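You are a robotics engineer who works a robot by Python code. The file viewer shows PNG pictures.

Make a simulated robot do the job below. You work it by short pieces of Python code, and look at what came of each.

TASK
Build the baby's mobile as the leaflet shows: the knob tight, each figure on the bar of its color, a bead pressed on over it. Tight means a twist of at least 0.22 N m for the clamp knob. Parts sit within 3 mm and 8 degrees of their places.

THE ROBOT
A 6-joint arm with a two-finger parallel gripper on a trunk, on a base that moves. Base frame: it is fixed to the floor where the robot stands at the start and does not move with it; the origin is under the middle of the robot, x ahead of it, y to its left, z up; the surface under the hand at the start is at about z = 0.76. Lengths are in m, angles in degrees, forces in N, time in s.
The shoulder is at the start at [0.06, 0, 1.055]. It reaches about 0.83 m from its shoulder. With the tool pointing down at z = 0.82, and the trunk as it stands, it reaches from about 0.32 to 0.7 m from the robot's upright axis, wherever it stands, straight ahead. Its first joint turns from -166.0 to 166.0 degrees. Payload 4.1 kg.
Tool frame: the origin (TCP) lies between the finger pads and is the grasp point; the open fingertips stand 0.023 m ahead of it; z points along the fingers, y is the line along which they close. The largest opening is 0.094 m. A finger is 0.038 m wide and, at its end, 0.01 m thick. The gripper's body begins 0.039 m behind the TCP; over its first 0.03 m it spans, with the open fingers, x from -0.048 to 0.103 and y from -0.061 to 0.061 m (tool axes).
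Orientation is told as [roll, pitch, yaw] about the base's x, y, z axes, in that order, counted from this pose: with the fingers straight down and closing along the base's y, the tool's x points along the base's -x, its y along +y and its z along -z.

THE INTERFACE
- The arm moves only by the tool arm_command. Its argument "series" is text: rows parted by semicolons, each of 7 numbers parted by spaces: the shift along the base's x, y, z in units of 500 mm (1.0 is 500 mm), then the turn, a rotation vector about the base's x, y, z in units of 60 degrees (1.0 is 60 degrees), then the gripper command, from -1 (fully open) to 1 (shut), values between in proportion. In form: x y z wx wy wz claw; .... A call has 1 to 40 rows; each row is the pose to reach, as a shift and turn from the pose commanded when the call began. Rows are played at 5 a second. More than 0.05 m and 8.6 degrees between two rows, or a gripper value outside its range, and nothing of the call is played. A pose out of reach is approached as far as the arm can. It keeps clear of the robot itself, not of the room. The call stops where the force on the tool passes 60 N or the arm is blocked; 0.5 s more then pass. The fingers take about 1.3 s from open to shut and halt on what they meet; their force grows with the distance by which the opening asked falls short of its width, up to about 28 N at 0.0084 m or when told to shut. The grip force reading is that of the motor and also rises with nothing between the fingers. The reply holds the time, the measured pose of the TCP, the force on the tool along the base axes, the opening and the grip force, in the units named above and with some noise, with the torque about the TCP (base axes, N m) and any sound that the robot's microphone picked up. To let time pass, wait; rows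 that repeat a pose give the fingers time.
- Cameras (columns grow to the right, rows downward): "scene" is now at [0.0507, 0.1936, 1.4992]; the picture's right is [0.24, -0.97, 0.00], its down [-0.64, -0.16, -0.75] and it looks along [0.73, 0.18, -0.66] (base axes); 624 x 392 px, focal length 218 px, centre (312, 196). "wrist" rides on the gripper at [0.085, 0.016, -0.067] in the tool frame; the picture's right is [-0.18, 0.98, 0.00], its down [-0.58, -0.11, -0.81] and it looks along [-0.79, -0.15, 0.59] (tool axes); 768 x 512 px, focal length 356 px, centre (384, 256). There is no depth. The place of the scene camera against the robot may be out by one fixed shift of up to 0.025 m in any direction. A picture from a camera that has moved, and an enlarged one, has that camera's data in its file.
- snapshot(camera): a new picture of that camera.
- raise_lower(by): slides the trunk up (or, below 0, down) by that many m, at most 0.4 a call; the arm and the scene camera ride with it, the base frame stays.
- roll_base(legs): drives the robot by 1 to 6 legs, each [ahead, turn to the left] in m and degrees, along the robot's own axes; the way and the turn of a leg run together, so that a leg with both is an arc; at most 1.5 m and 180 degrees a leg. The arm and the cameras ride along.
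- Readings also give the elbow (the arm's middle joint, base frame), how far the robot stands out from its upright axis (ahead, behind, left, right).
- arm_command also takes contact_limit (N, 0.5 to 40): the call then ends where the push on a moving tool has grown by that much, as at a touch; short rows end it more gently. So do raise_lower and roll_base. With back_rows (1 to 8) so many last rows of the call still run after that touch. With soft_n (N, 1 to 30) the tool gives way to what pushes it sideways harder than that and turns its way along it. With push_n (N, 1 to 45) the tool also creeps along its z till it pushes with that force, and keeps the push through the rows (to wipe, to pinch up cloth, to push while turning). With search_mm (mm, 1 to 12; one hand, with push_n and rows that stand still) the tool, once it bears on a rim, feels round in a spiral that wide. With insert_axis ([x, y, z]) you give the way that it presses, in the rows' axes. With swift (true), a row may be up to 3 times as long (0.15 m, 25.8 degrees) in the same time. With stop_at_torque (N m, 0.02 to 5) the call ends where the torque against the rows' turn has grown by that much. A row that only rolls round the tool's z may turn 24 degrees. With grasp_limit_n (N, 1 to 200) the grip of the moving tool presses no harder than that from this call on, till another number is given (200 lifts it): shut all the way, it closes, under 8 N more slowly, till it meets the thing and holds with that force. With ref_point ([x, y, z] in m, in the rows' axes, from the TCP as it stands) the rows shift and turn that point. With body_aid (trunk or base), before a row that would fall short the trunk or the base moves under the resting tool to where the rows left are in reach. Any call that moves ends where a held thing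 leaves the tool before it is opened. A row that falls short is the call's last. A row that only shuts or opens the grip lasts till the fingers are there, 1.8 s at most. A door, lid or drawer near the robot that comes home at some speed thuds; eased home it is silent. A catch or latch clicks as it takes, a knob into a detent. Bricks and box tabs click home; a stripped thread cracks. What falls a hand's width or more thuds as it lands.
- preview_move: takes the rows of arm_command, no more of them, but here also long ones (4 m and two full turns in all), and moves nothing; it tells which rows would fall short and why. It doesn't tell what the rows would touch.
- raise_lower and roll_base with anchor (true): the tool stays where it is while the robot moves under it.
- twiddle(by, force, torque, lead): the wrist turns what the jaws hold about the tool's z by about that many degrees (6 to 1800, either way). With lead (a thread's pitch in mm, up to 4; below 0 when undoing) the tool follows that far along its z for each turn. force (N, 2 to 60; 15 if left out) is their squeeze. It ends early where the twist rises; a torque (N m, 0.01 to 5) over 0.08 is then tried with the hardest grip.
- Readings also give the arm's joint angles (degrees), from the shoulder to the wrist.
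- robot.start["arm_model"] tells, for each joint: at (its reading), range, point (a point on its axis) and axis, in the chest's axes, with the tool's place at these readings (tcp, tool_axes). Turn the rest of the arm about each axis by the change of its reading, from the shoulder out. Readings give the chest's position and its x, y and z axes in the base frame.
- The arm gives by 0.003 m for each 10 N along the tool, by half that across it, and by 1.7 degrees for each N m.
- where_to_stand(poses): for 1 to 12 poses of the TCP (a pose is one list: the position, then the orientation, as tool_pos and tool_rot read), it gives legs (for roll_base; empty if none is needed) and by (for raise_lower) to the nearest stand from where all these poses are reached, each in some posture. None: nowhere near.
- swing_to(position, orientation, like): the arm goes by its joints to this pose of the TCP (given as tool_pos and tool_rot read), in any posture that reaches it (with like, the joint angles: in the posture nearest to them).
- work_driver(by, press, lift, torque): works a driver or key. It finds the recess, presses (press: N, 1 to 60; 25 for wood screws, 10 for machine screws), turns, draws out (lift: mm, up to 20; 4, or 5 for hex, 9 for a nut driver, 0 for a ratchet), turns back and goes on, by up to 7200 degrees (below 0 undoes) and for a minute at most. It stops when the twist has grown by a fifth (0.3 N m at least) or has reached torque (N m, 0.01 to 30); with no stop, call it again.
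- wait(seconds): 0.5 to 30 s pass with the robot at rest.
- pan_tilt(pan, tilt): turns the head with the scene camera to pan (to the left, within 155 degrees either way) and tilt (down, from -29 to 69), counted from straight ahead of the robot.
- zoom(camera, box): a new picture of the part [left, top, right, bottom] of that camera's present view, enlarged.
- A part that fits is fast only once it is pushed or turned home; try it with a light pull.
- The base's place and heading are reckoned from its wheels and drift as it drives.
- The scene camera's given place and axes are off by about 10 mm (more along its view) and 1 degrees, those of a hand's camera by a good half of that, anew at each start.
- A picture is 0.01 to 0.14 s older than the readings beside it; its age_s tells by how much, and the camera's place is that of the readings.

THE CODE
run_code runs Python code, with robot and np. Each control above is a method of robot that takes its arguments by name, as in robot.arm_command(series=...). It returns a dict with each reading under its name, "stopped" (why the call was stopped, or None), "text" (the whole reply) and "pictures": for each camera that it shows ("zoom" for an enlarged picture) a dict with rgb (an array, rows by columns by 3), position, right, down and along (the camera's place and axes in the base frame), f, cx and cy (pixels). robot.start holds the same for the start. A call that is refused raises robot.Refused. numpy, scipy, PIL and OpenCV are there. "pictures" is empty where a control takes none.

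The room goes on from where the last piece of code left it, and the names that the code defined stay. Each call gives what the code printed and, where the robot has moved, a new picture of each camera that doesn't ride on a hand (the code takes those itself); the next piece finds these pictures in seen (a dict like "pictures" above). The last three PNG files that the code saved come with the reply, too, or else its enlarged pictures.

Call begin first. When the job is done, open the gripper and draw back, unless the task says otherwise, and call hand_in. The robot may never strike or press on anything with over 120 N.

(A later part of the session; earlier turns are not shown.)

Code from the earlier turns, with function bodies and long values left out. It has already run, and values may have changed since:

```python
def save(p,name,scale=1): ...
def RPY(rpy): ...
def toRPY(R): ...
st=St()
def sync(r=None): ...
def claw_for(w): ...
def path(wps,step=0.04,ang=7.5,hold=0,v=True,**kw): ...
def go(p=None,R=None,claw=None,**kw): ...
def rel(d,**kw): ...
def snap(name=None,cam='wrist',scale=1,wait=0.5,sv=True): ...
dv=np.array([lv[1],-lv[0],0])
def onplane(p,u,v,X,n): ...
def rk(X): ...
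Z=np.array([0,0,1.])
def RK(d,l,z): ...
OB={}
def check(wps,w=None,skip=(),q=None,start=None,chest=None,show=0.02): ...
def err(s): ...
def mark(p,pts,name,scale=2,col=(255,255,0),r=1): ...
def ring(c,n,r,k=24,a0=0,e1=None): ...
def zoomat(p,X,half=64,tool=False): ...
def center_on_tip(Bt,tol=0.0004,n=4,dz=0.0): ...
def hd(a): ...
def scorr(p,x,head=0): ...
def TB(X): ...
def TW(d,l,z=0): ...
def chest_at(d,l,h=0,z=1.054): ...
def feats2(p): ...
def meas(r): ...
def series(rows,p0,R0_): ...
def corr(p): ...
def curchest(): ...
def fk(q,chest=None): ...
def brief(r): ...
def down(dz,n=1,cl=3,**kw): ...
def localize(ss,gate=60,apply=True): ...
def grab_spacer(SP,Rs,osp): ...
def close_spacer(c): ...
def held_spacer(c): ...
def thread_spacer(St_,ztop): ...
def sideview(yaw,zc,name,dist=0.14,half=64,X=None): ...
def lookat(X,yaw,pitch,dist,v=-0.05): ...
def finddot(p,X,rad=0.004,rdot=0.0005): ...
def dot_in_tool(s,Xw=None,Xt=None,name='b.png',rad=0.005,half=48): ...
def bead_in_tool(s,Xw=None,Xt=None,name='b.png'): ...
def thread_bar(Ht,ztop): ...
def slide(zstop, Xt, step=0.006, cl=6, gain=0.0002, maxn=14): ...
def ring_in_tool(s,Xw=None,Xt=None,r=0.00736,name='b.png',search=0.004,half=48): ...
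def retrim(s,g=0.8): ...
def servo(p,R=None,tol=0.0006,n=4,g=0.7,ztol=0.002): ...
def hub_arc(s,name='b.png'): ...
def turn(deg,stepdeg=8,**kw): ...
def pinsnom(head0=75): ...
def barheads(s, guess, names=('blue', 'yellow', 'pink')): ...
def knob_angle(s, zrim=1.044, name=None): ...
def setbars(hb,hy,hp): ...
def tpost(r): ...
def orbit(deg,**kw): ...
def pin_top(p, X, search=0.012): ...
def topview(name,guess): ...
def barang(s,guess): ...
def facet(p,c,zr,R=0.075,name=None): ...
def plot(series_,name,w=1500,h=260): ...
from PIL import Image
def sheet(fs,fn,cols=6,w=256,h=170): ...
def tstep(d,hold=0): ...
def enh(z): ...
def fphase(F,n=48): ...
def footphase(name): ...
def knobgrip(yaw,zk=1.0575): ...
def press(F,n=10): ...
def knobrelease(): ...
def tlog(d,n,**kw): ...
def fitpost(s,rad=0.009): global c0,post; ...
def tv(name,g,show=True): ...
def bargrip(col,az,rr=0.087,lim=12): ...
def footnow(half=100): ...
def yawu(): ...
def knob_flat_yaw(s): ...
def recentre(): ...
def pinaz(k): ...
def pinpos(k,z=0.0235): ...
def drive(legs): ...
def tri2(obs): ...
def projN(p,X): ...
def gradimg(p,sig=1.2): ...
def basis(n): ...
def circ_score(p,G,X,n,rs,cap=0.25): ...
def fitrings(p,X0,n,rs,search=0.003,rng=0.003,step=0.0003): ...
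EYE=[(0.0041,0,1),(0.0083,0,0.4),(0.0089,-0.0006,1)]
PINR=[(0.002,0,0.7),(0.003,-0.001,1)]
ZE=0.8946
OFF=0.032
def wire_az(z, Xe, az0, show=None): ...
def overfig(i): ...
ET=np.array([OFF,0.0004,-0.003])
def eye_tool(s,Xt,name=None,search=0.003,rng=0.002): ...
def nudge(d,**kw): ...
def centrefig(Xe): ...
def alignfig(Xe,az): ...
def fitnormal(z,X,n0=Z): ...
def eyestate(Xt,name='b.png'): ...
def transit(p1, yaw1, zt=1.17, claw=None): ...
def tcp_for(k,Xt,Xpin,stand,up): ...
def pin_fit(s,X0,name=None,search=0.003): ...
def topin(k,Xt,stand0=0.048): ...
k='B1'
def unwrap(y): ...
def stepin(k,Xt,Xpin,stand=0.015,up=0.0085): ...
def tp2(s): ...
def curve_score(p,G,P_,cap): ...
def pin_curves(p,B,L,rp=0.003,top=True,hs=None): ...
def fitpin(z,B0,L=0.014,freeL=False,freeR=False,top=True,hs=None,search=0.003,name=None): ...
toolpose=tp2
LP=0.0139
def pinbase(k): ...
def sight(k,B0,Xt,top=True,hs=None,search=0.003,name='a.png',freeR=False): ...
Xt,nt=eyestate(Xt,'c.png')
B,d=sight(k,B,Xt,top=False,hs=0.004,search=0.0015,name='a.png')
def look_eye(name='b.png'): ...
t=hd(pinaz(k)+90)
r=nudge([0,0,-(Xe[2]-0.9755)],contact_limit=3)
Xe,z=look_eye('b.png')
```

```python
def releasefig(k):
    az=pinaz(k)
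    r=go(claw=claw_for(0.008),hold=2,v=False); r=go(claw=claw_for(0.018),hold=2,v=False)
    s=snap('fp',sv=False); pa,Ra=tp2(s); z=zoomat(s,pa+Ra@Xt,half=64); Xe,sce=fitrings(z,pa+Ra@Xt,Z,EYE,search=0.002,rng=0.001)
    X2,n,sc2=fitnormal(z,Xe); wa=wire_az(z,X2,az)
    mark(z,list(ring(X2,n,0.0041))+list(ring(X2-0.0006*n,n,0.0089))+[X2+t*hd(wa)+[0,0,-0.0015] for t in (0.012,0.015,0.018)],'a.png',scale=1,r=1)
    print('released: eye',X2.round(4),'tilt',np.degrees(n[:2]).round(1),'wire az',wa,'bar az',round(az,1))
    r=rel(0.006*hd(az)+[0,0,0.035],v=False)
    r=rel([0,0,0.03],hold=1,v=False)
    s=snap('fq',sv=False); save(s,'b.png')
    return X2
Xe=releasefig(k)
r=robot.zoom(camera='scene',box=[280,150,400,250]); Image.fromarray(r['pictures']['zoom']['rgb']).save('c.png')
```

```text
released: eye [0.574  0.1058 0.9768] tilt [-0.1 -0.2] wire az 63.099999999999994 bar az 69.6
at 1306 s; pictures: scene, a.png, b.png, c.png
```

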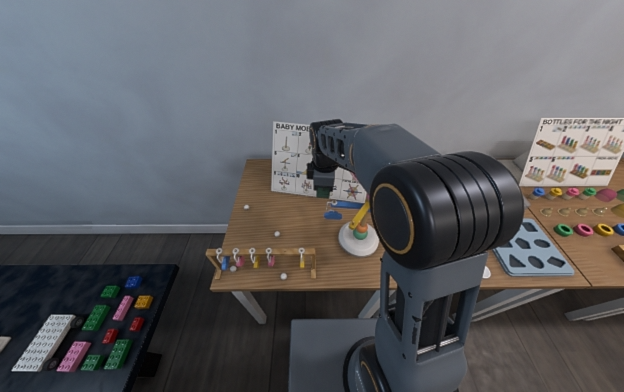

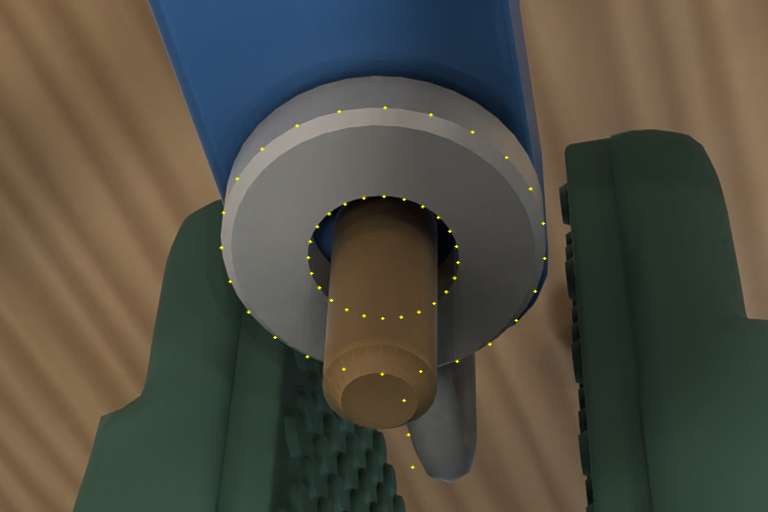

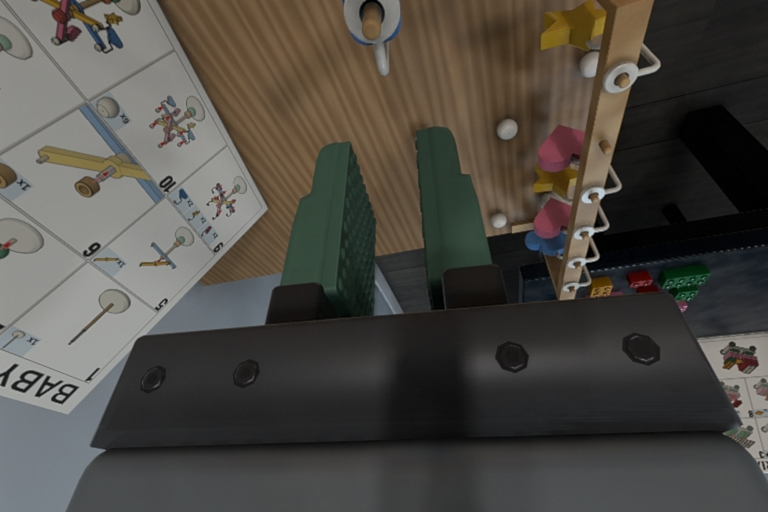

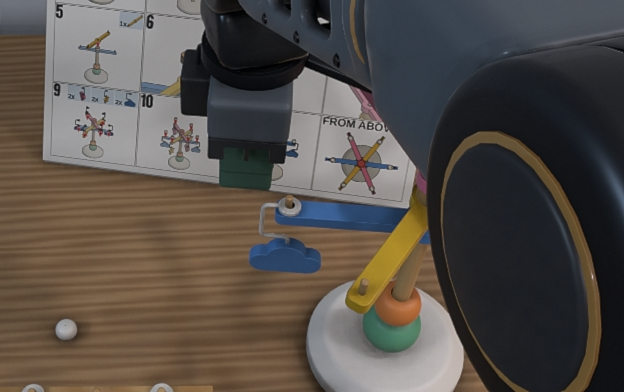

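```python
import io,contextlib,re,ast
BT={'blue':0.9730,'yellow':1.0010,'pink':1.0288}
def chk(wps,w=0.02,skip=(),minc=2,v=False):
    f=io.StringIO()
    with contextlib.redirect_stdout(f): check(wps,w=w,skip=skip,show=0.03)
    t=f.getvalue(); bad=False
    for ln in t.strip().split('\n'):
        e=float(re.search(r'err ([0-9.]+)',ln).group(1)); d=ast.literal_eval(ln[ln.index('{'):]); j=int(re.search(r'jump (\d+)',ln).group(1))
        if e>0.003 or j>40 or any(x[0]<minc for x in d.values()): bad=True
    if bad or v: print(t)
    if bad: raise RuntimeError('check failed')
def transit(p1,yaw1,zt=1.17,claw=None):
    y0=unwrap(toRPY(st.R)[2]); y1=unwrap(yaw1); p0=np.r_[st.p[:2],max(zt,st.p[2])]; pe=np.r_[p1[:2],zt]
    n=max(1,int(np.ceil(abs(y1-y0)/60)))
    wps=([(p0,st.R)] if st.p[2]<zt-0.002 else [])+[(p0+(pe-p0)*k/n,RPY([0,0,y0+(y1-y0)*k/n])) for k in range(1,n+1)]
    chk(wps,minc=0)
    r=path([(a,b,claw) for a,b in wps],v=False)
    if r['stopped']: raise RuntimeError(r['stopped'])
    return r
def addfig(k):
    az=pinaz(k); B=pinbase(k); u=hd(az)
    pts=[B+u*a+[0,0,z_] for a in np.linspace(-0.028,0.028,8) for z_ in np.linspace(-0.09,-0.045,6)]+[B+u*0.0215+[0,0,z_] for z_ in np.linspace(-0.04,0.003,8)]
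    OB['m'+k]=np.array(pts)
def overfig(i):
    X0=RK(0.0012,0.05*(i-1)-0.0005,ZE); pA=X0+OFF*hd(165)
    transit(pA,165,claw=claw_for(0.022))
    chk([(np.r_[pA[:2],0.926],RPY([0,0,165]))],w=0.022)
    r=go(np.r_[pA[:2],0.926],[0,0,165],claw_for(0.022),hold=2,v=False)
    s=snap('fg',sv=False); z=zoomat(s,X0-0.003*dv,half=64)
    Xe,sc=fitrings(z,X0,Z,EYE,search=0.004,rng=0.001)
    az=wire_az(z,Xe,165); print('eye',(rk(Xe)).round(4),round(sc,2),'wire az',az,'err',err(s),st.last['joint angles'])
    mark(z,list(ring(Xe,Z,0.0041))+list(ring(Xe,Z,0.0089))+[Xe+t*hd(az)+[0,0,-0.0015] for t in (0.012,0.015,0.018,0.0205)],'c.png',scale=1,r=1)
    assert sc>1.3 and abs(Xe[2]-ZE)<0.003 and abs(az-165)<8
    return Xe,az,s
def takefig(i):
    Xe,az,s=overfig(i)
    Xt=alignfig(Xe,az)
    assert abs(Xt[1]-0.0004)<0.0012 and 0.0305<Xt[0]<0.034
    r=go(claw=claw_for(0.008),hold=2,v=False)
    r=go(claw=1,grasp_limit_n=20,hold=4)
    assert 0.002<r['width']<0.005
    r=rel([0,0,0.013],contact_limit=4,hold=1,v=False)
    if r['stopped']: raise RuntimeError(r['stopped'])
    s=snap('fh',sv=False); Xt,X,sc,z=eye_tool(s,Xt,'a.png'); print('lifted',(Xt*1000).round(2),round(sc,2),rk(X).round(4))
    assert 0.9055<X[2]<0.912
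    r=rel(0.047*hd(az),contact_limit=4,v=False)
    if r['stopped']: raise RuntimeError(r['stopped'])
    r=rel([0,0,0.02],contact_limit=4,v=False)
    if r['stopped']: raise RuntimeError(r['stopped'])
    OB.pop('fig%d'%i,None)
    r=go(np.r_[st.p[:2],1.05],hold=1,v=False)
    Xt,nt=eyestate(Xt); return Xt
OB.pop('fig2',None); addfig('B1')
Xt=takefig(6)
```

```text
eye [0.0016 0.25   0.8954] 1.66 wire az 164.0 err [ 2.54  1.76 -0.55  0.08 -0.26 -0.43] [-57.2, 37.2, 0.0, 90.8, -0.2, 51.8, -121.7]
eye in tool [30.27  2.21 -1.83] 1.56
eye in tool [31.3   0.38 -3.05] 1.54
t=1319.7 pos=[0.5138 0.4867 0.8906] rot=[ -0.1   0.3 164.3] F=[0.2, -0.4, -0.1] T=[-0.03, 0.01, -0.03] w=0.0039 g=16.5 | mean force: [-0.02, -0.26, 0.15]
lifted [31.79  0.41 -2.95] 1.74 [0.0011 0.2502 0.9068]
eye [31.85  0.46 -3.05] tilt x,y deg [0.1 0.1] 1.76
at 1326 s; pictures: scene, c.png, a.png, b.png
```

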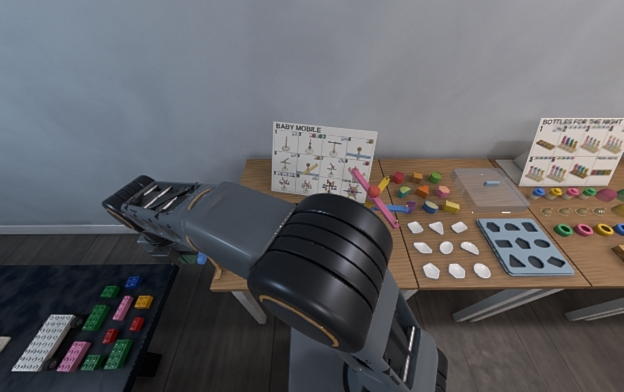

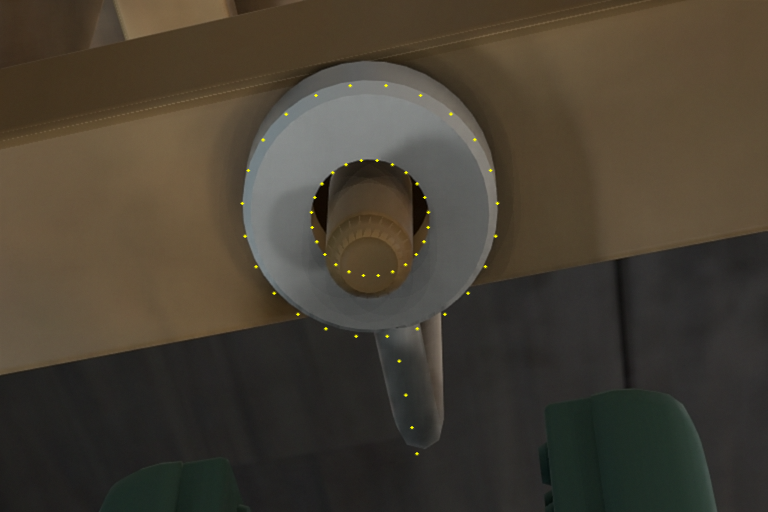

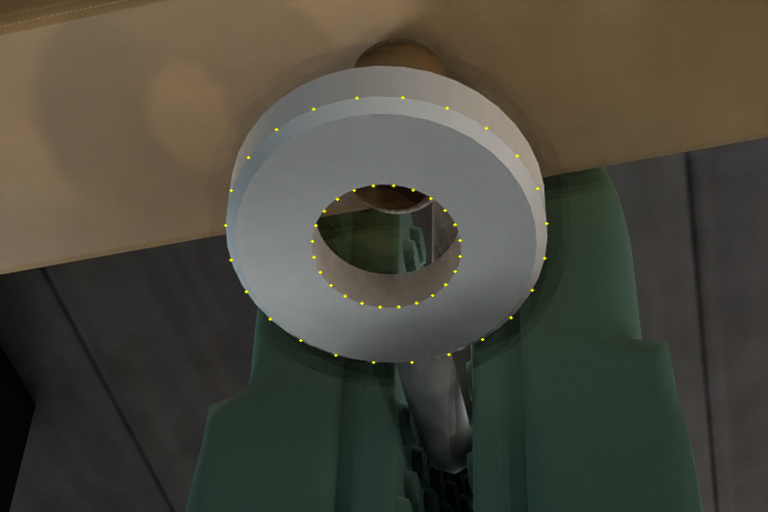

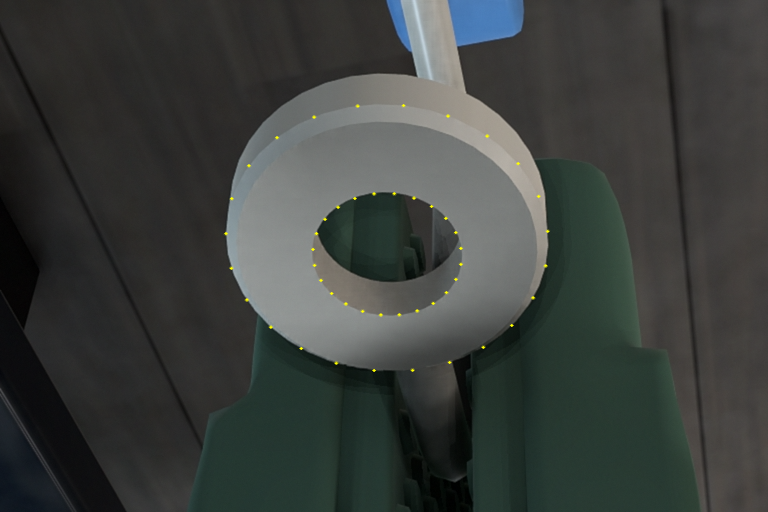

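```python
UP=LP+0.008
def approach(k,Xt,stand0=0.047,side_=0.0):
    B=pinbase(k); az=pinaz(k); t=hd(az+90); p,R=tcp_for(k,Xt,B,stand0,UP); p=p+side_*t
    transit(p,az,zt=1.18)
    chk([(p,R),(tcp_for(k,Xt,B,0,0.0036)[0],R)],w=0.004)
    r=go(p+[0,0,0.015],R,v=False); r=go(p,R,hold=1,v=False); s=snap('fp',sv=False); print('err',err(s))
    pa,Ra=tp2(s); p2,_=tcp_for(k,Xt,B,0.015,UP)
    if abs((p-pa)[2])>0.0015: nudge([0,0,(p-pa)[2]]); s=snap('fp',sv=False); pa,Ra=tp2(s)
    r=nudge(p2-pa,contact_limit=4)
    if r['stopped']: raise RuntimeError(r['stopped'])
    Xt,nt=eyestate(Xt,'c.png')
    B1,d=sight(k,B,Xt,search=0.004,freeR=True,name='a.png')
    print('height est',B1[2],'model',B[2])
    B,d=sight(k,np.r_[B1[:2],0.5*(B[2]+B1[2])],Xt,search=0.0012,name='a.png')
    assert -d[2]>LP+0.005 and -d[2]<LP+0.012
    r=nudge([d[0],d[1],0],contact_limit=4)
    if r['stopped']: raise RuntimeError(r['stopped'])
    B,d=sight(k,B,Xt,top=False,hs=0.004,search=0.0021,name='b.png')
    return B,d,Xt
k='B2'; B,d,Xt=approach(k,Xt)
```

```text
err [ 3.56  0.9   0.    0.06 -0.28  0.01]
eye [31.86  0.53 -3.02] tilt x,y deg [-0.  0.] 1.63
pin [ 0.4974 -0.0989  0.9719] 2.84 pin-eye (rad,tan,z) mm [-14.23   2.54 -25.04] Xt [31.86  0.53 -3.02]
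height est 0.9719062265695537 model 0.973
pin [ 0.4975 -0.0987  0.9725] 2.81 pin-eye (rad,tan,z) mm [-14.46   2.61 -24.49] Xt [31.86  0.53 -3.02]
pin [ 0.4977 -0.0998  0.9725] 1.78 pin-eye (rad,tan,z) mm [ -1.35   0.05 -23.86] Xt [31.87  0.52 -3.02]
at 1344 s; pictures: scene, c.png, a.png, b.png
```

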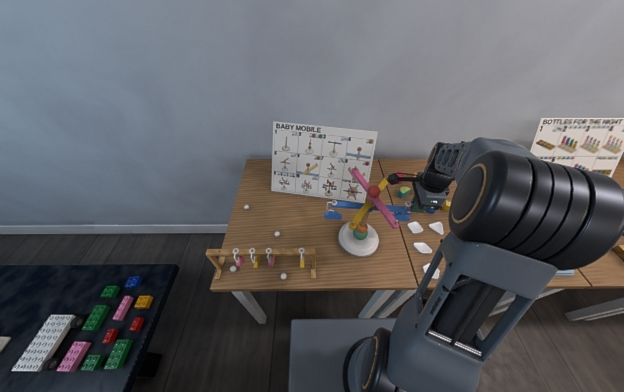

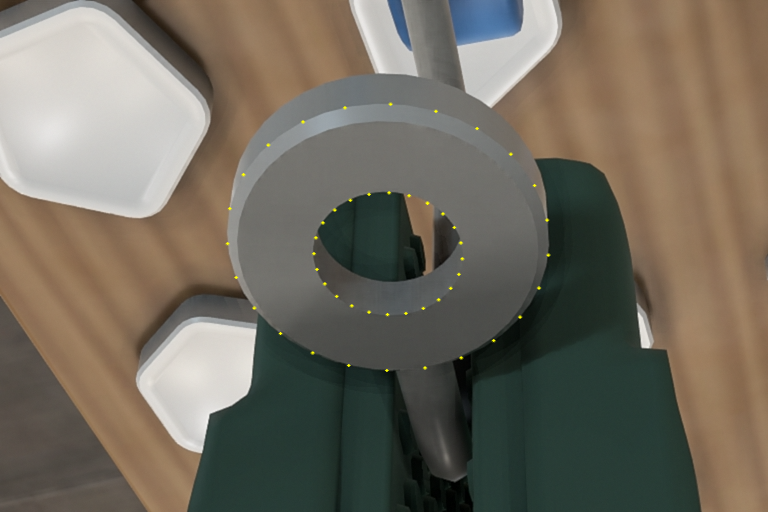

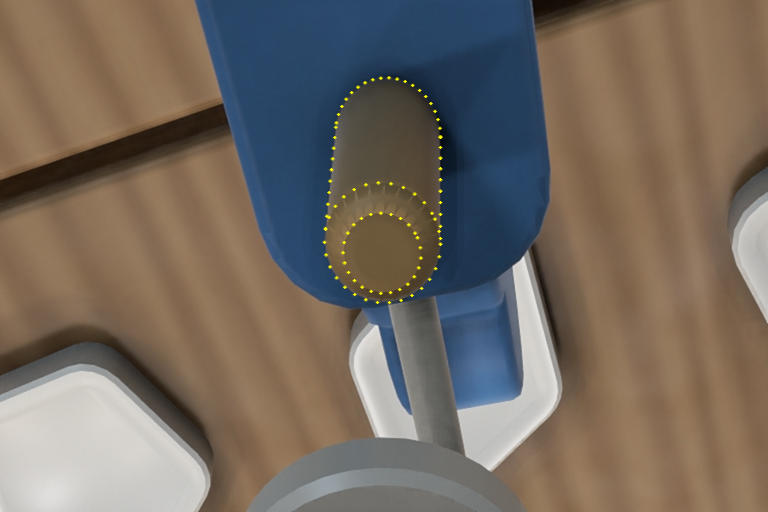

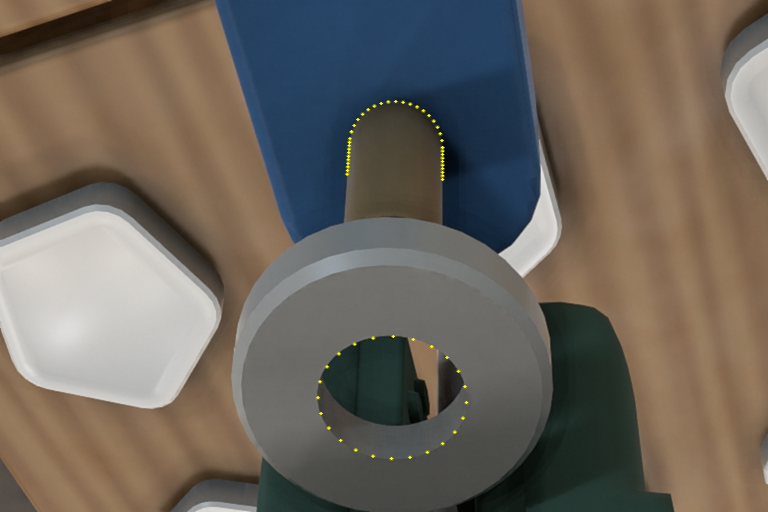

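```python
def seat(k,B,d,Xt_):
    global Xt
    Xt=Xt_
    for it in range(4):
        dz=min(0,d[2]+LP+0.0052)
        r=nudge([0.55*d[0],0.55*d[1],max(dz,-0.003)],contact_limit=4)
        B,d=sight(k,B,Xt,top=False,hs=0.003,search=0.0021,name='a.png')
        if np.hypot(d[0],d[1])<0.0012 and d[2]>-(LP+0.0065): break
    assert np.hypot(d[0],d[1])<0.0017
    r=nudge([0.5*d[0],0.5*d[1],d[2]+LP-0.002],contact_limit=3); print(brief(r))
    Xe,z=look_eye('b.png')
    assert Xe[2]<B[2]+LP+0.001
    for it in range(4):
        r=nudge([0,0,max(-0.006,B[2]+0.0030-Xe[2])],contact_limit=3); print(brief(r))
        Xe,z=look_eye('c.png')
        if Xe[2]<B[2]+0.0046: break
    return Xe
Xe=seat(k,B,d,Xt)
```

```text
pin [ 0.4992 -0.0982  0.9725] 1.79 pin-eye (rad,tan,z) mm [ -1.6   -0.05 -19.36] Xt [31.85  0.52 -3.03]
pin [ 0.4973 -0.0976  0.9725] 1.58 pin-eye (rad,tan,z) mm [ -0.72   0.06 -18.17] Xt [31.85  0.53 -3.03]
t=1347.2 pos=[ 0.4851 -0.1292  0.9808] rot=[   0.3    0.1 -110.4] F=[-0.3, 0.4, 0.3] T=[0.0, -0.01, 0.01] w=0.0039 g=17.2 | mean force: [-0.17, 0.19, -0.24]
eye world [ 0.497  -0.0995  0.984 ] tool [31.75  0.51 -2.87] [-0.14, 0.11, -0.16]
t=1348.5 pos=[ 0.4848 -0.1292  0.9757] rot=[   0.3    0.1 -110.4] F=[1.6, -0.3, 0.3] T=[0.0, 0.01, -0.02] w=0.0039 g=17.5 | mean force: [0.98, -0.25, -0.08]
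eye world [ 0.4958 -0.0994  0.9792] tool [31.81  0.55 -2.93] [0.49, -0.03, -0.36]
t=1350.0 pos=[ 0.4834 -0.1285  0.9757] rot=[   0.3    0.1 -110.4] F=[0.2, 0.0, -0.8] T=[0.03, -0.03, 0.02] w=0.0039 g=16.7 | stopped in row 2: the force on the tool changed by as much as was asked; the commanded pose now lies on the row's line, as far along as the tool got
eye world [ 0.4947 -0.0993  0.9783] tool [31.79  0.65 -2.88] [-0.11, -0.09, -0.35]
t=1351.3 pos=[ 0.4842 -0.1283  0.9735] rot=[   0.3    0.2 -110.4] F=[0.1, 0.0, 1.3] T=[0.04, 0.01, 0.01] w=0.0039 g=17.7 | mean force: [0.58, -0.47, 1.34]
eye world [ 0.4953 -0.0993  0.9756] tool [31.75  0.62 -2.85] [-0.38, -0.48, 1.22]
at 1352 s; pictures: scene, a.png, b.png, c.png
```

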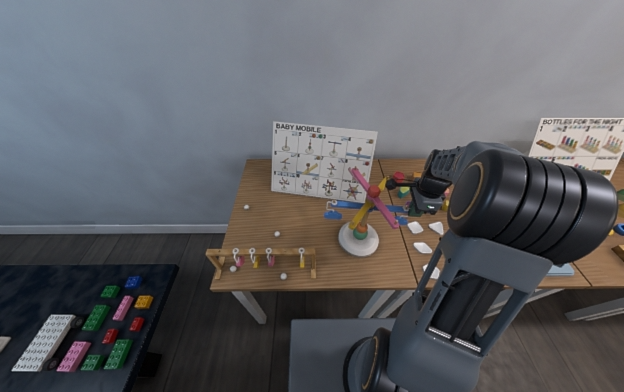

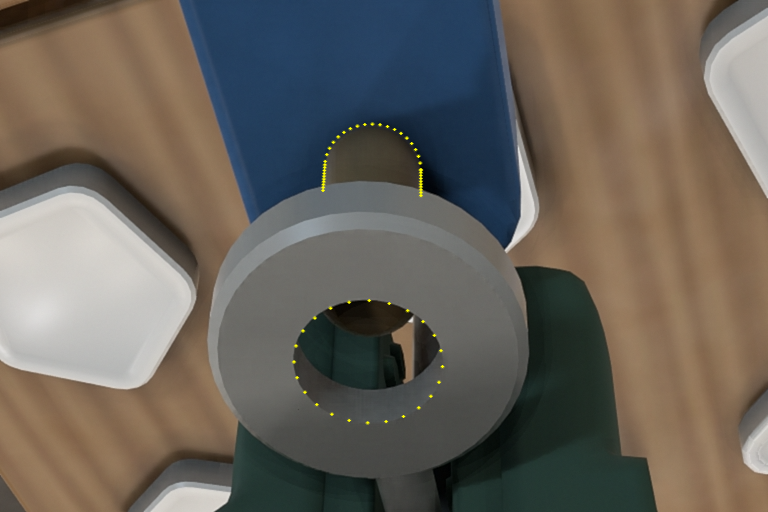

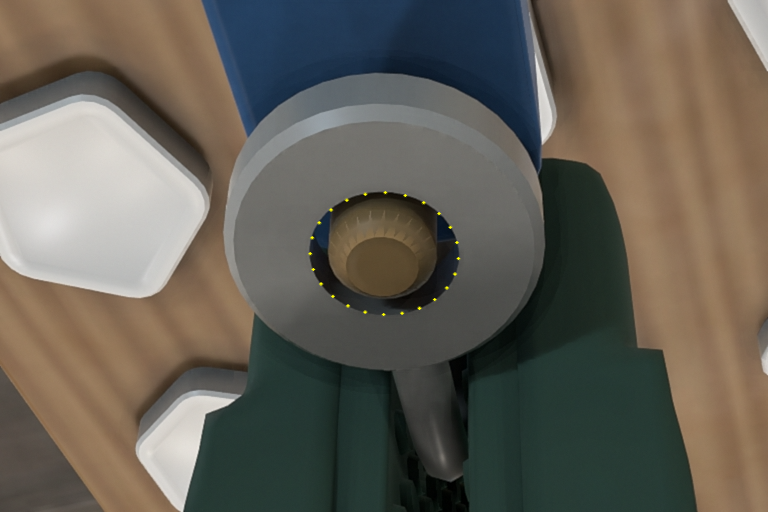

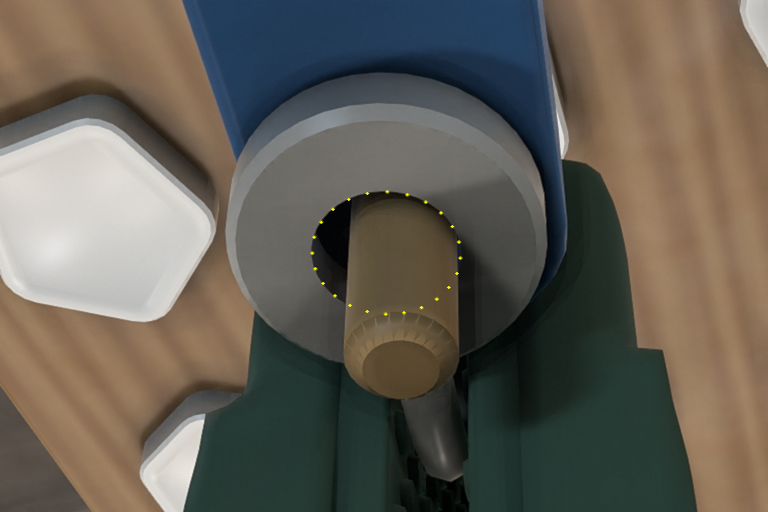

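```python
r=nudge(0.0008*hd(pinaz(k)+90)+[0,0,0.0003])
Xe=releasefig(k); addfig(k)
Image.open('a.png').save('d.png')
Xt=takefig(1)
Image.open('d.png').save('c.png')
```

```text
released: eye [ 0.4973 -0.0985  0.9771] tilt [ 0.  -0.3] wire az -85.89999999999998 bar az -110.4
eye [ 0.0009 -0.001   0.8947] 1.62 wire az 165.5 err [-1.85  0.53  1.73 -0.03 -0.14 -0.18] [-32.7, 10.3, 0.0, 133.4, 0.0, 36.2, -146.4]
eye in tool [33.85  0.87 -3.21] 1.53
eye in tool [28.52 -0.95  0.47] 0.96
eye in tool [33.91  1.03 -6.33] 1.55
eye in tool [32.66 -0.06 -2.97] 1.52
t=1378.0 pos=[0.4508 0.2435 0.8914] rot=[ -0.1   0.2 165.4] F=[-0.5, -1.6, -0.5] T=[0.01, 0.02, -0.02] w=0.0039 g=16.7 | mean force: [-0.27, -0.04, 0.25]
lifted [32.7   0.37 -3.11] 1.73 [ 0.0013 -0.0005  0.9072]
eye [32.76  0.43 -3.19] tilt x,y deg [-0.1  0.2] 1.8
at 1385 s; pictures: scene, a.png, b.png, c.png
```

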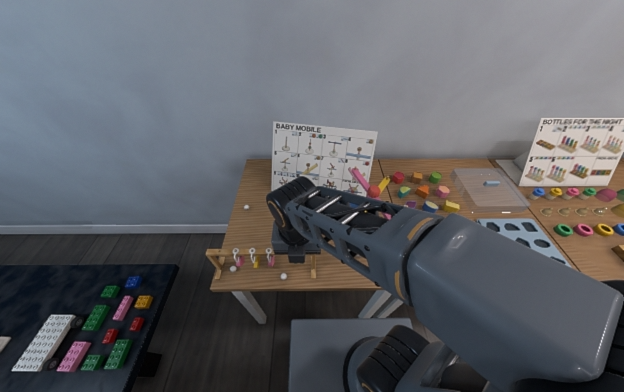

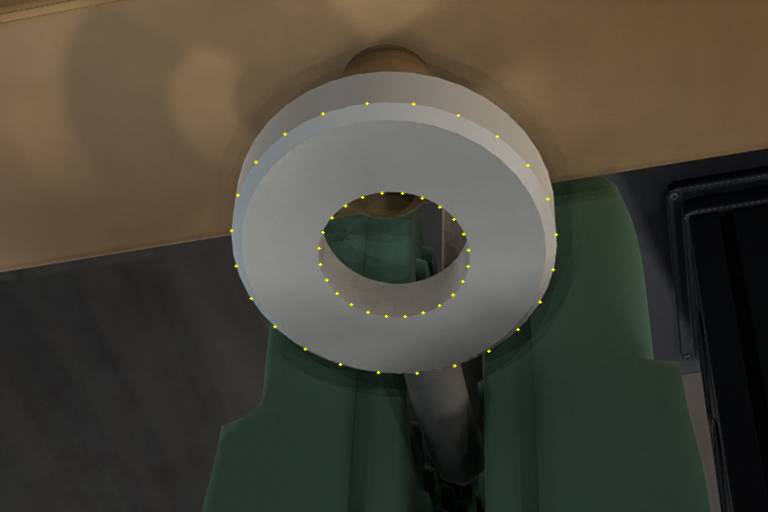

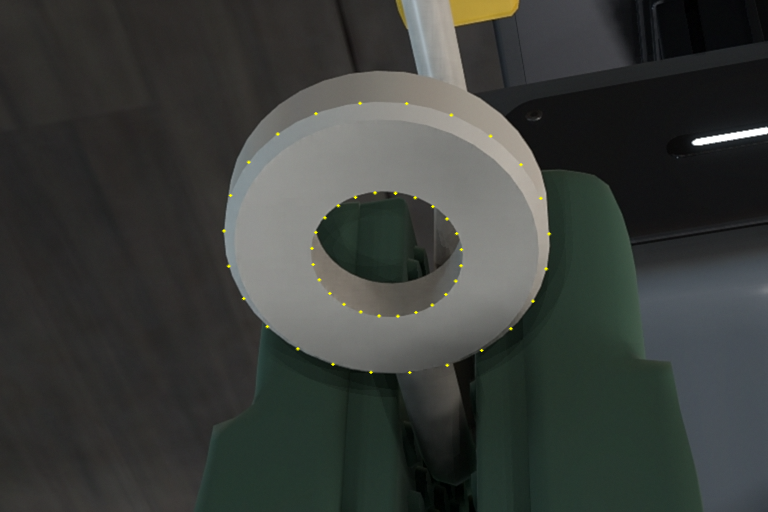

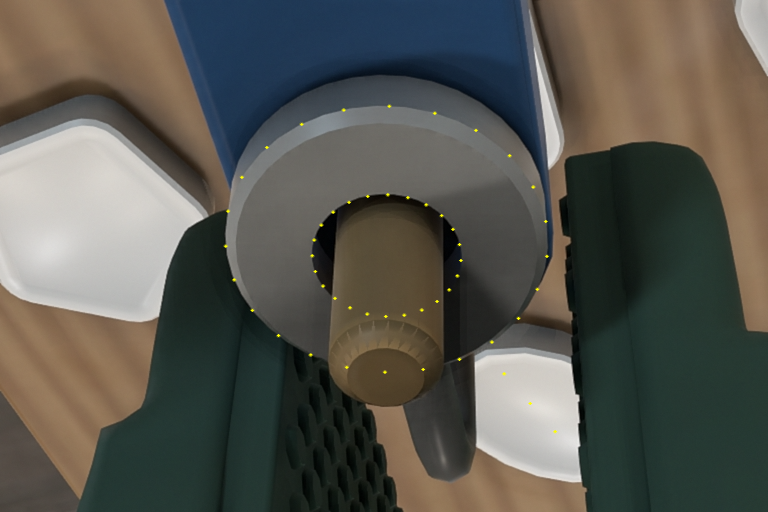

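```python
def centrefig(Xe):
    for k in range(7):
        s=snap('fg',sv=False); p,R_=toolpose(s); Xt,X,sc,z=eye_tool(s,R_.T@(Xe-p),'a.png',search=0.003,rng=0.0015)
        if sc<1.3: print('poor fit',round(sc,2)); continue
        d=Xt-ET; print('eye in tool',(Xt*1000).round(2),round(sc,2))
        if abs(d[0])<0.0011 and abs(d[1])<0.0007 and abs(d[2])<0.002: break
        nudge(0.65*(R_@d))
    return Xt
def pin_vs_eye(k,B,name):
    s=snap('fp',sv=False); pa,Ra=tp2(s); z=zoomat(s,pa+Ra@Xt,half=64); Xe,sce=fitrings(z,pa+Ra@Xt,Z,EYE,search=0.0012,rng=0)
    X0=np.r_[Xe[:2],B[2]+LP]; X,sc=fitrings(z,X0,Z,PINR,search=0.0021,rng=0); X=onplane(z,*projN(z,X)[0],X0,Z)
    mark(z,list(ring(Xe,Z,0.0041))+list(ring(X,Z,0.002)),name,scale=1,r=1)
    t=hd(pinaz(k)+90); dt=(X-Xe)@t; print('eye',Xe.round(4),'pin-eye rad,tan',round(1000*(X-Xe)@hd(pinaz(k)),2),round(1000*dt,2),round(sc,2),st.last['mean force'])
    return Xe,np.clip(dt,-0.0012,0.0012)*t
def seat(k,B,d,Xt_):
    global Xt
    Xt=Xt_
    for it in range(5):
        dz=min(0,d[2]+LP+0.0052)
        r=nudge([0.55*d[0],0.55*d[1],max(dz,-0.003)],contact_limit=4)
        B,d=sight(k,B,Xt,top=False,hs=0.003,search=0.0021,name='a.png')
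        if np.hypot(d[0],d[1])<0.0012 and d[2]>-(LP+0.0065): break
    assert np.hypot(d[0],d[1])<0.0017
    r=nudge([0.5*d[0],0.5*d[1],d[2]+LP-0.002],contact_limit=3); print(r['stopped'])
    Xe,c_=pin_vs_eye(k,B,'b.png')
    assert Xe[2]<B[2]+LP+0.001
    for it in range(5):
        r=nudge(0.7*c_+[0,0,max(-0.004,B[2]+0.0033-Xe[2])],contact_limit=3); print(r['stopped'])
        Xe,c_=pin_vs_eye(k,B,'c.png')
        if Xe[2]<B[2]+0.0047: break
    if np.linalg.norm(c_)>0.0008:
        nudge(0.6*c_+[0,0,0.0002]); Xe,c_=pin_vs_eye(k,B,'c.png')
    return Xe
k='Y1'; B,d,Xt=approach(k,Xt)
Xe=seat(k,B,d,Xt)
```

```text
err [2.7  1.21 0.87 0.2  0.09 0.4 ]
eye [32.81  0.48 -3.23] tilt x,y deg [-0.1 -0. ] 1.78
pin [0.4681 0.0909 1.    ] 2.49 pin-eye (rad,tan,z) mm [-15.8    0.15 -21.54] Xt [32.81  0.48 -3.23]
height est 1.0000386866541353 model 1.001
pin [0.4681 0.0907 1.0005] 2.47 pin-eye (rad,tan,z) mm [-16.     0.22 -21.06] Xt [32.81  0.48 -3.23]
pin [0.4686 0.0914 1.0005] 1.37 pin-eye (rad,tan,z) mm [  0.58  -0.47 -20.98] Xt [32.81  0.48 -3.23]
pin [0.4684 0.0908 1.0005] 1.63 pin-eye (rad,tan,z) mm [ -1.18  -0.28 -18.28] Xt [32.8   0.49 -3.23]
pin [0.4681 0.0907 1.0005] 1.26 pin-eye (rad,tan,z) mm [ -0.07  -0.36 -18.82] Xt [32.81  0.5  -3.22]
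None
eye [0.4677 0.0902 1.0118] pin-eye rad,tan 0.21 -1.0 1.01 [0.21, -0.14, 0.08]
None
eye [0.4678 0.0891 1.0086] pin-eye rad,tan 0.93 0.13 0.97 [0.06, -0.19, 0.23]
None
eye [0.4682 0.0902 1.0046] pin-eye rad,tan 0.93 0.3 0.99 [-0.06, -0.23, 0.63]
at 1401 s; pictures: scene, a.png, b.png, c.png
```

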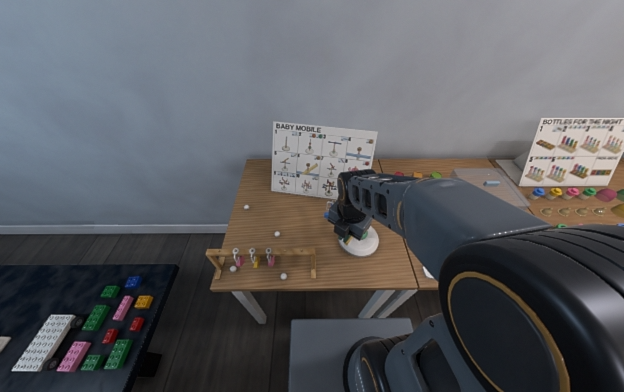

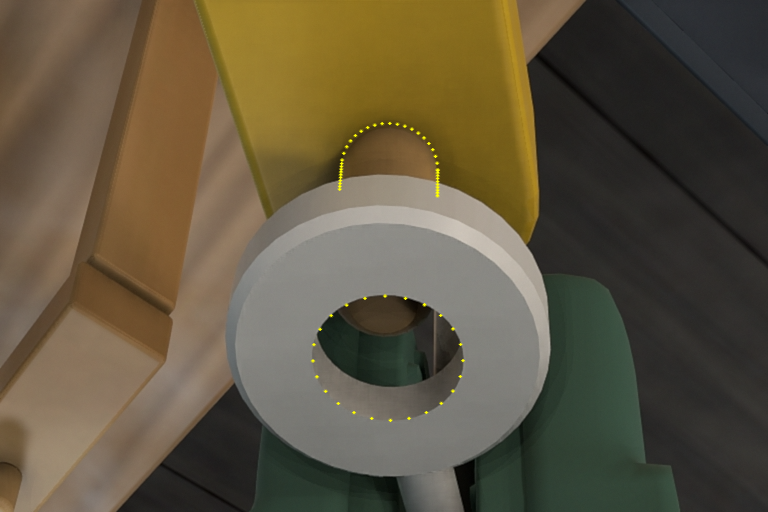

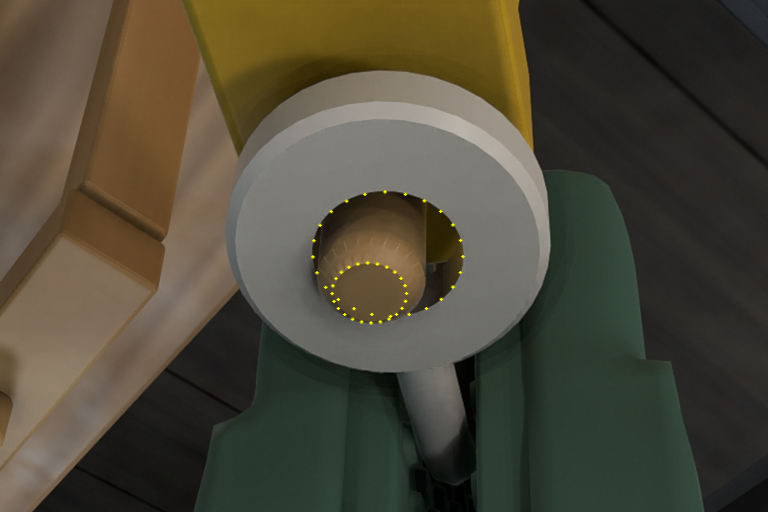

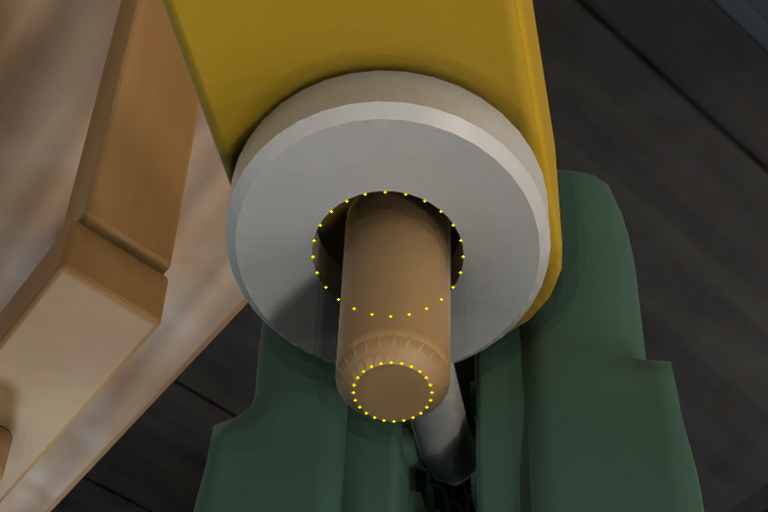

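```python
Xe=releasefig(k); addfig(k)
Image.open('a.png').save('d.png')
Xt=takefig(4)
k='Y2'
p,R=tcp_for(k,Xt,pinbase(k),0.047,UP)
chk([(np.r_[p[:2],1.18],R),(p,R)],v=True,minc=-99) if False else None
check([(np.r_[p[:2],1.18],R),(p,R)],w=0.004,q=np.array([15,30,70,0,80,20.]),start=(np.r_[p[:2],1.19],R))
Image.open('d.png').save('c.png')
```

```text
released: eye [0.4681 0.0903 1.0044] tilt [-0.1  0.3] wire az 129.2 bar az 127.2
eye [0.002  0.1499 0.8941] 1.58 wire az 165.5 err [-1.49 -1.26 -2.71 -0.07 -0.15 -0.08] [-49.9, 24.7, 0.0, 112.3, -0.1, 42.9, -129.1]
eye in tool [30.66 -0.69 -3.85] 1.53
eye in tool [30.68  0.4  -3.95] 1.54
eye in tool [32.64  0.52 -2.98] 1.51
t=1418.8 pos=[0.4864 0.3899 0.8919] rot=[  0.1   0.1 165.4] F=[-0.3, 0.7, -0.8] T=[-0.01, -0.02, 0.0] w=0.0038 g=17.1 | mean force: [0.02, -0.12, -0.05]
lifted [32.68  0.6  -2.34] 1.7 [0.0008 0.1487 0.9061]
eye [32.75  0.59 -2.43] tilt x,y deg [-0.1  0.2] 1.78
[ 0.649 -0.146  1.18 ] q [ 16.  55.  15.   0. 110.  23.] err 0.0060 jump 55 {}
[ 0.649 -0.146  1.02 ] q [15. 45. 60.  0. 75. 23.] err 0.0000 jump 10 {}
at 1426 s; pictures: scene, a.png, b.png, c.png
```

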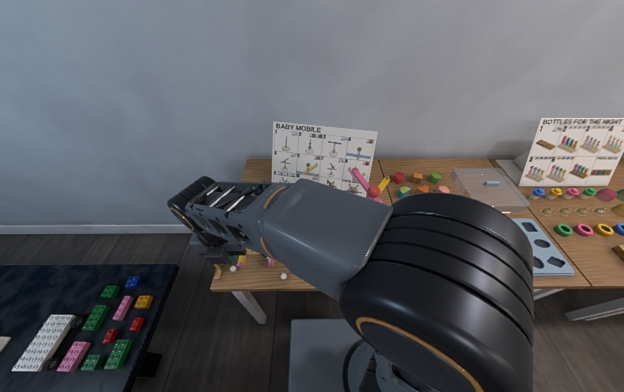

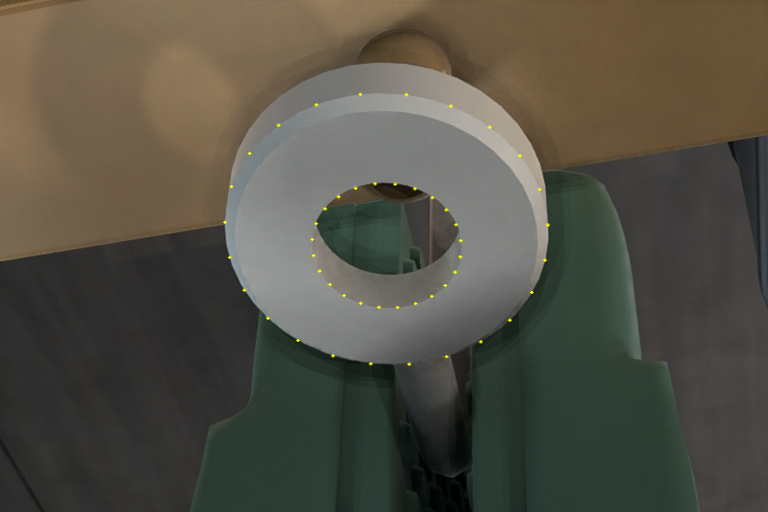

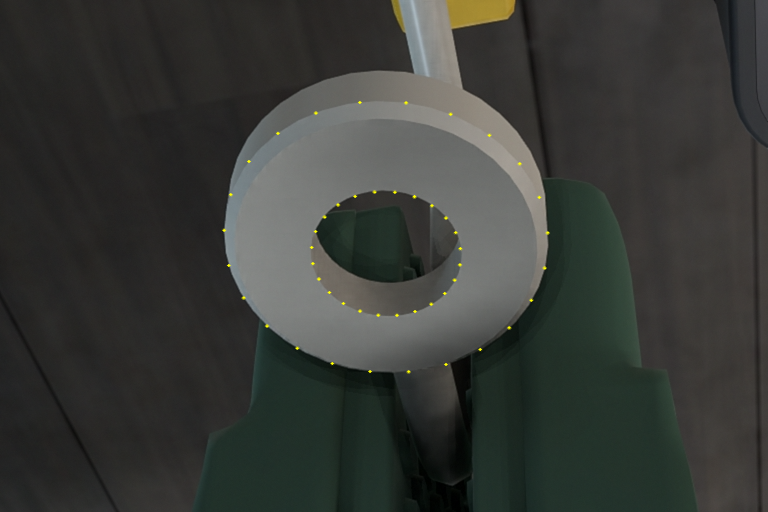

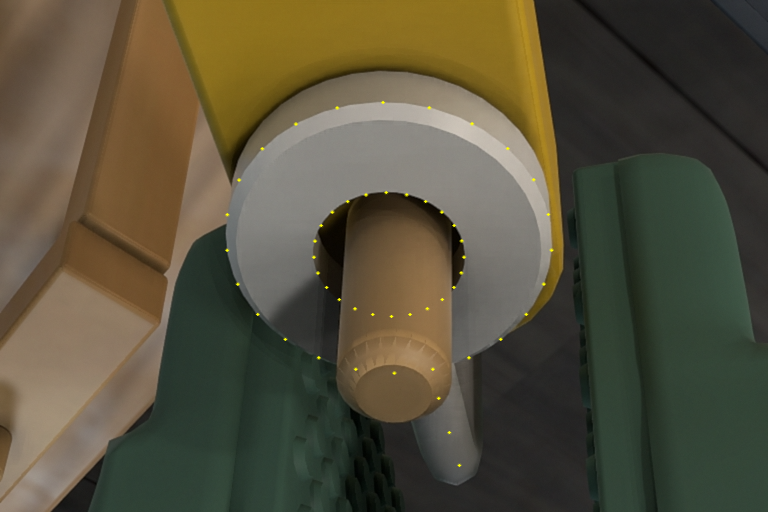

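```python
r=robot.raise_lower(by=0.09); st.last=r; sync(r); print(brief(r), r['chest position'])
r=go(st.p,[0,0,165],hold=1,v=False)
B,d,Xt=approach(k,Xt)
Xe=seat(k,B,d,Xt)
```

```text
t=1427.7 pos=[0.44   0.4041 1.1379] rot=[ -0.    0.1 165.4] F=[0.0, 0.1, 0.5] T=[-0.03, -0.03, -0.03] w=0.0038 g=17.4 [0.0796, 0.1512, 1.1437]
err [ 0.43  2.32 -1.91  0.08 -0.04  0.2 ]
eye [32.83  0.58 -2.5 ] tilt x,y deg [-0.3  0.1] 1.6
pin [ 0.6039 -0.0826  1.0001] 2.43 pin-eye (rad,tan,z) mm [-14.48   1.4  -21.69] Xt [32.83  0.57 -2.5 ]
height est 1.000106985777997 model 1.001
pin [ 0.6038 -0.0824  1.0006] 2.38 pin-eye (rad,tan,z) mm [-14.66   1.46 -21.24] Xt [32.83  0.57 -2.5 ]
pin [ 0.6031 -0.0822  1.0006] 1.68 pin-eye (rad,tan,z) mm [ -2.29   0.2  -20.76] Xt [32.83  0.57 -2.5 ]
pin [ 0.6019 -0.0834  1.0006] 1.72 pin-eye (rad,tan,z) mm [ -0.27  -0.07 -20.32] Xt [32.83  0.57 -2.5 ]
None
eye [ 0.6031 -0.0829  1.0134] pin-eye rad,tan 0.26 -0.17 1.05 [-0.28, 0.29, -0.02]
None
eye [ 0.6032 -0.0824  1.0085] pin-eye rad,tan -0.43 -0.11 1.02 [0.04, -0.1, -0.32]
None
eye [ 0.6028 -0.0819  1.0045] pin-eye rad,tan 0.36 0.05 0.99 [-0.22, -0.41, -0.33]
at 1449 s; pictures: scene, a.png, b.png, c.png
```

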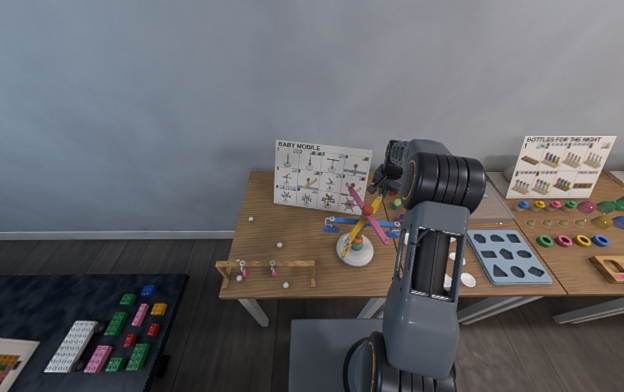

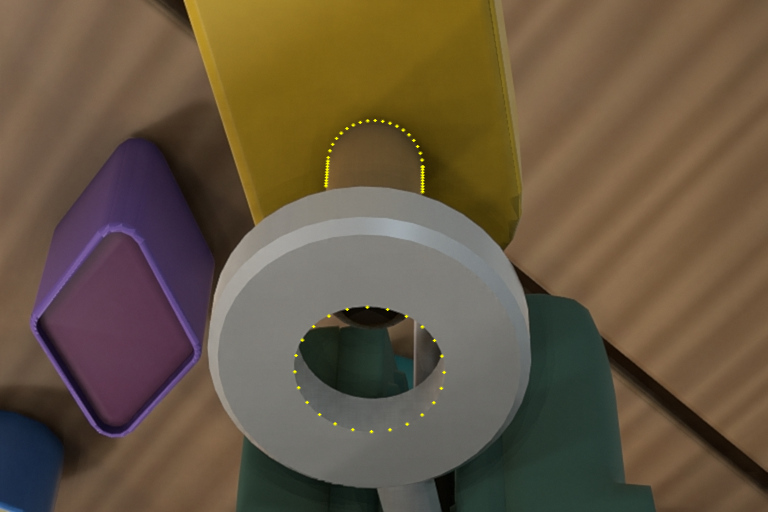

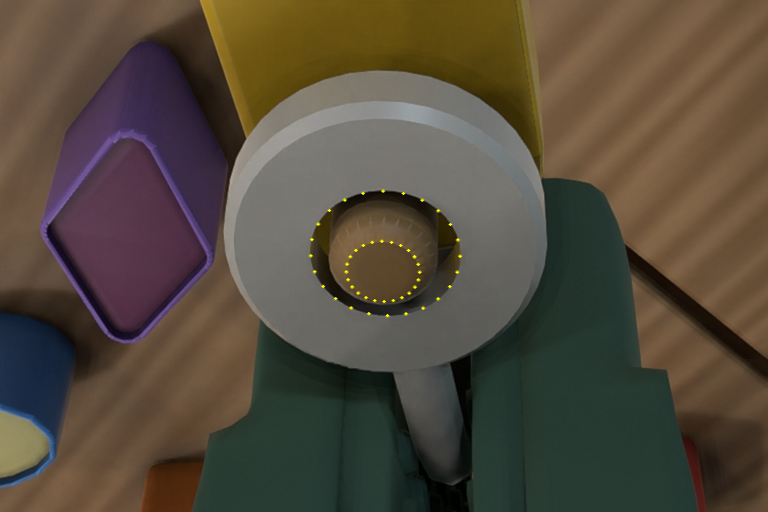

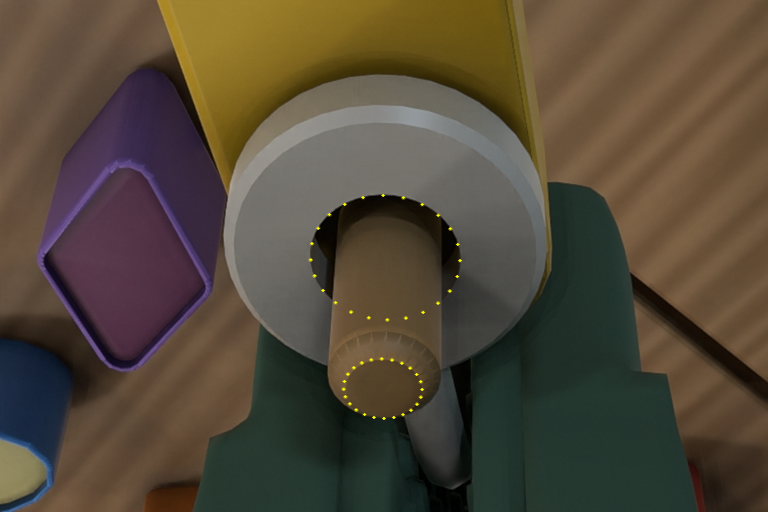

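```python
Xe=releasefig(k); addfig(k)
Image.open('a.png').save('d.png')
Xt=takefig(3)
k='P2'
B,d,Xt=approach(k,Xt,stand0=0.045)
Xe=seat(k,B,d,Xt)
Image.open('d.png').save('a.png')
```

```text
released: eye [ 0.6029 -0.082   1.0037] tilt [0.3 0.1] wire az -60.80000000000001 bar az -52.8
eye [0.0013 0.0993 0.8948] 1.59 wire az 164.0 err [ 1.77 -0.97 -1.47 -0.03  0.15  0.09] [-44.8, 33.1, 0.0, 119.8, 0.2, 27.2, -134.7]
eye in tool [29.71  0.07 -2.66] 1.56
eye in tool [31.71  0.77 -3.19] 1.49
t=1471.0 pos=[0.4757 0.3412 0.8915] rot=[  0.    0.  164.1] F=[-1.0, -0.3, 1.1] T=[-0.02, 0.02, 0.0] w=0.0037 g=17.3 | mean force: [0.03, -0.35, 0.59]
lifted [31.68  0.48 -2.65] 1.71 [0.0026 0.1009 0.9081]
eye [31.77  0.52 -2.77] tilt x,y deg [-0.2  0.1] 1.78
err [ 3.55  0.98  2.11 -0.07  0.08  0.13]
eye [31.74  0.52 -2.67] tilt x,y deg [-0.2  0. ] 1.65
pin [0.6456 0.0159 1.0279] 2.51 pin-eye (rad,tan,z) mm [-13.06  -0.41 -22.8 ] Xt [31.74  0.52 -2.66]
height est 1.0279407418904927 model 1.0288
pin [0.6454 0.016  1.0284] 2.48 pin-eye (rad,tan,z) mm [-13.25  -0.34 -22.37] Xt [31.74  0.52 -2.66]
pin [0.6453 0.0151 1.0284] 1.64 pin-eye (rad,tan,z) mm [ -0.3    1.07 -21.82] Xt [31.73  0.53 -2.67]
pin [0.6437 0.0155 1.0284] 1.31 pin-eye (rad,tan,z) mm [  0.56   0.71 -19.26] Xt [31.74  0.52 -2.67]
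None
eye [0.6439 0.0144 1.04  ] pin-eye rad,tan 0.07 0.78 1.16 [0.51, 0.07, -0.23]
None
eye [0.6433 0.0162 1.0361] pin-eye rad,tan 0.26 0.66 0.94 [0.01, 0.03, -0.24]
None
eye [0.6443 0.0149 1.032 ] pin-eye rad,tan -0.17 -0.31 0.99 [0.03, 0.15, -0.14]
at 1498 s; pictures: scene, b.png, c.png, a.png
```

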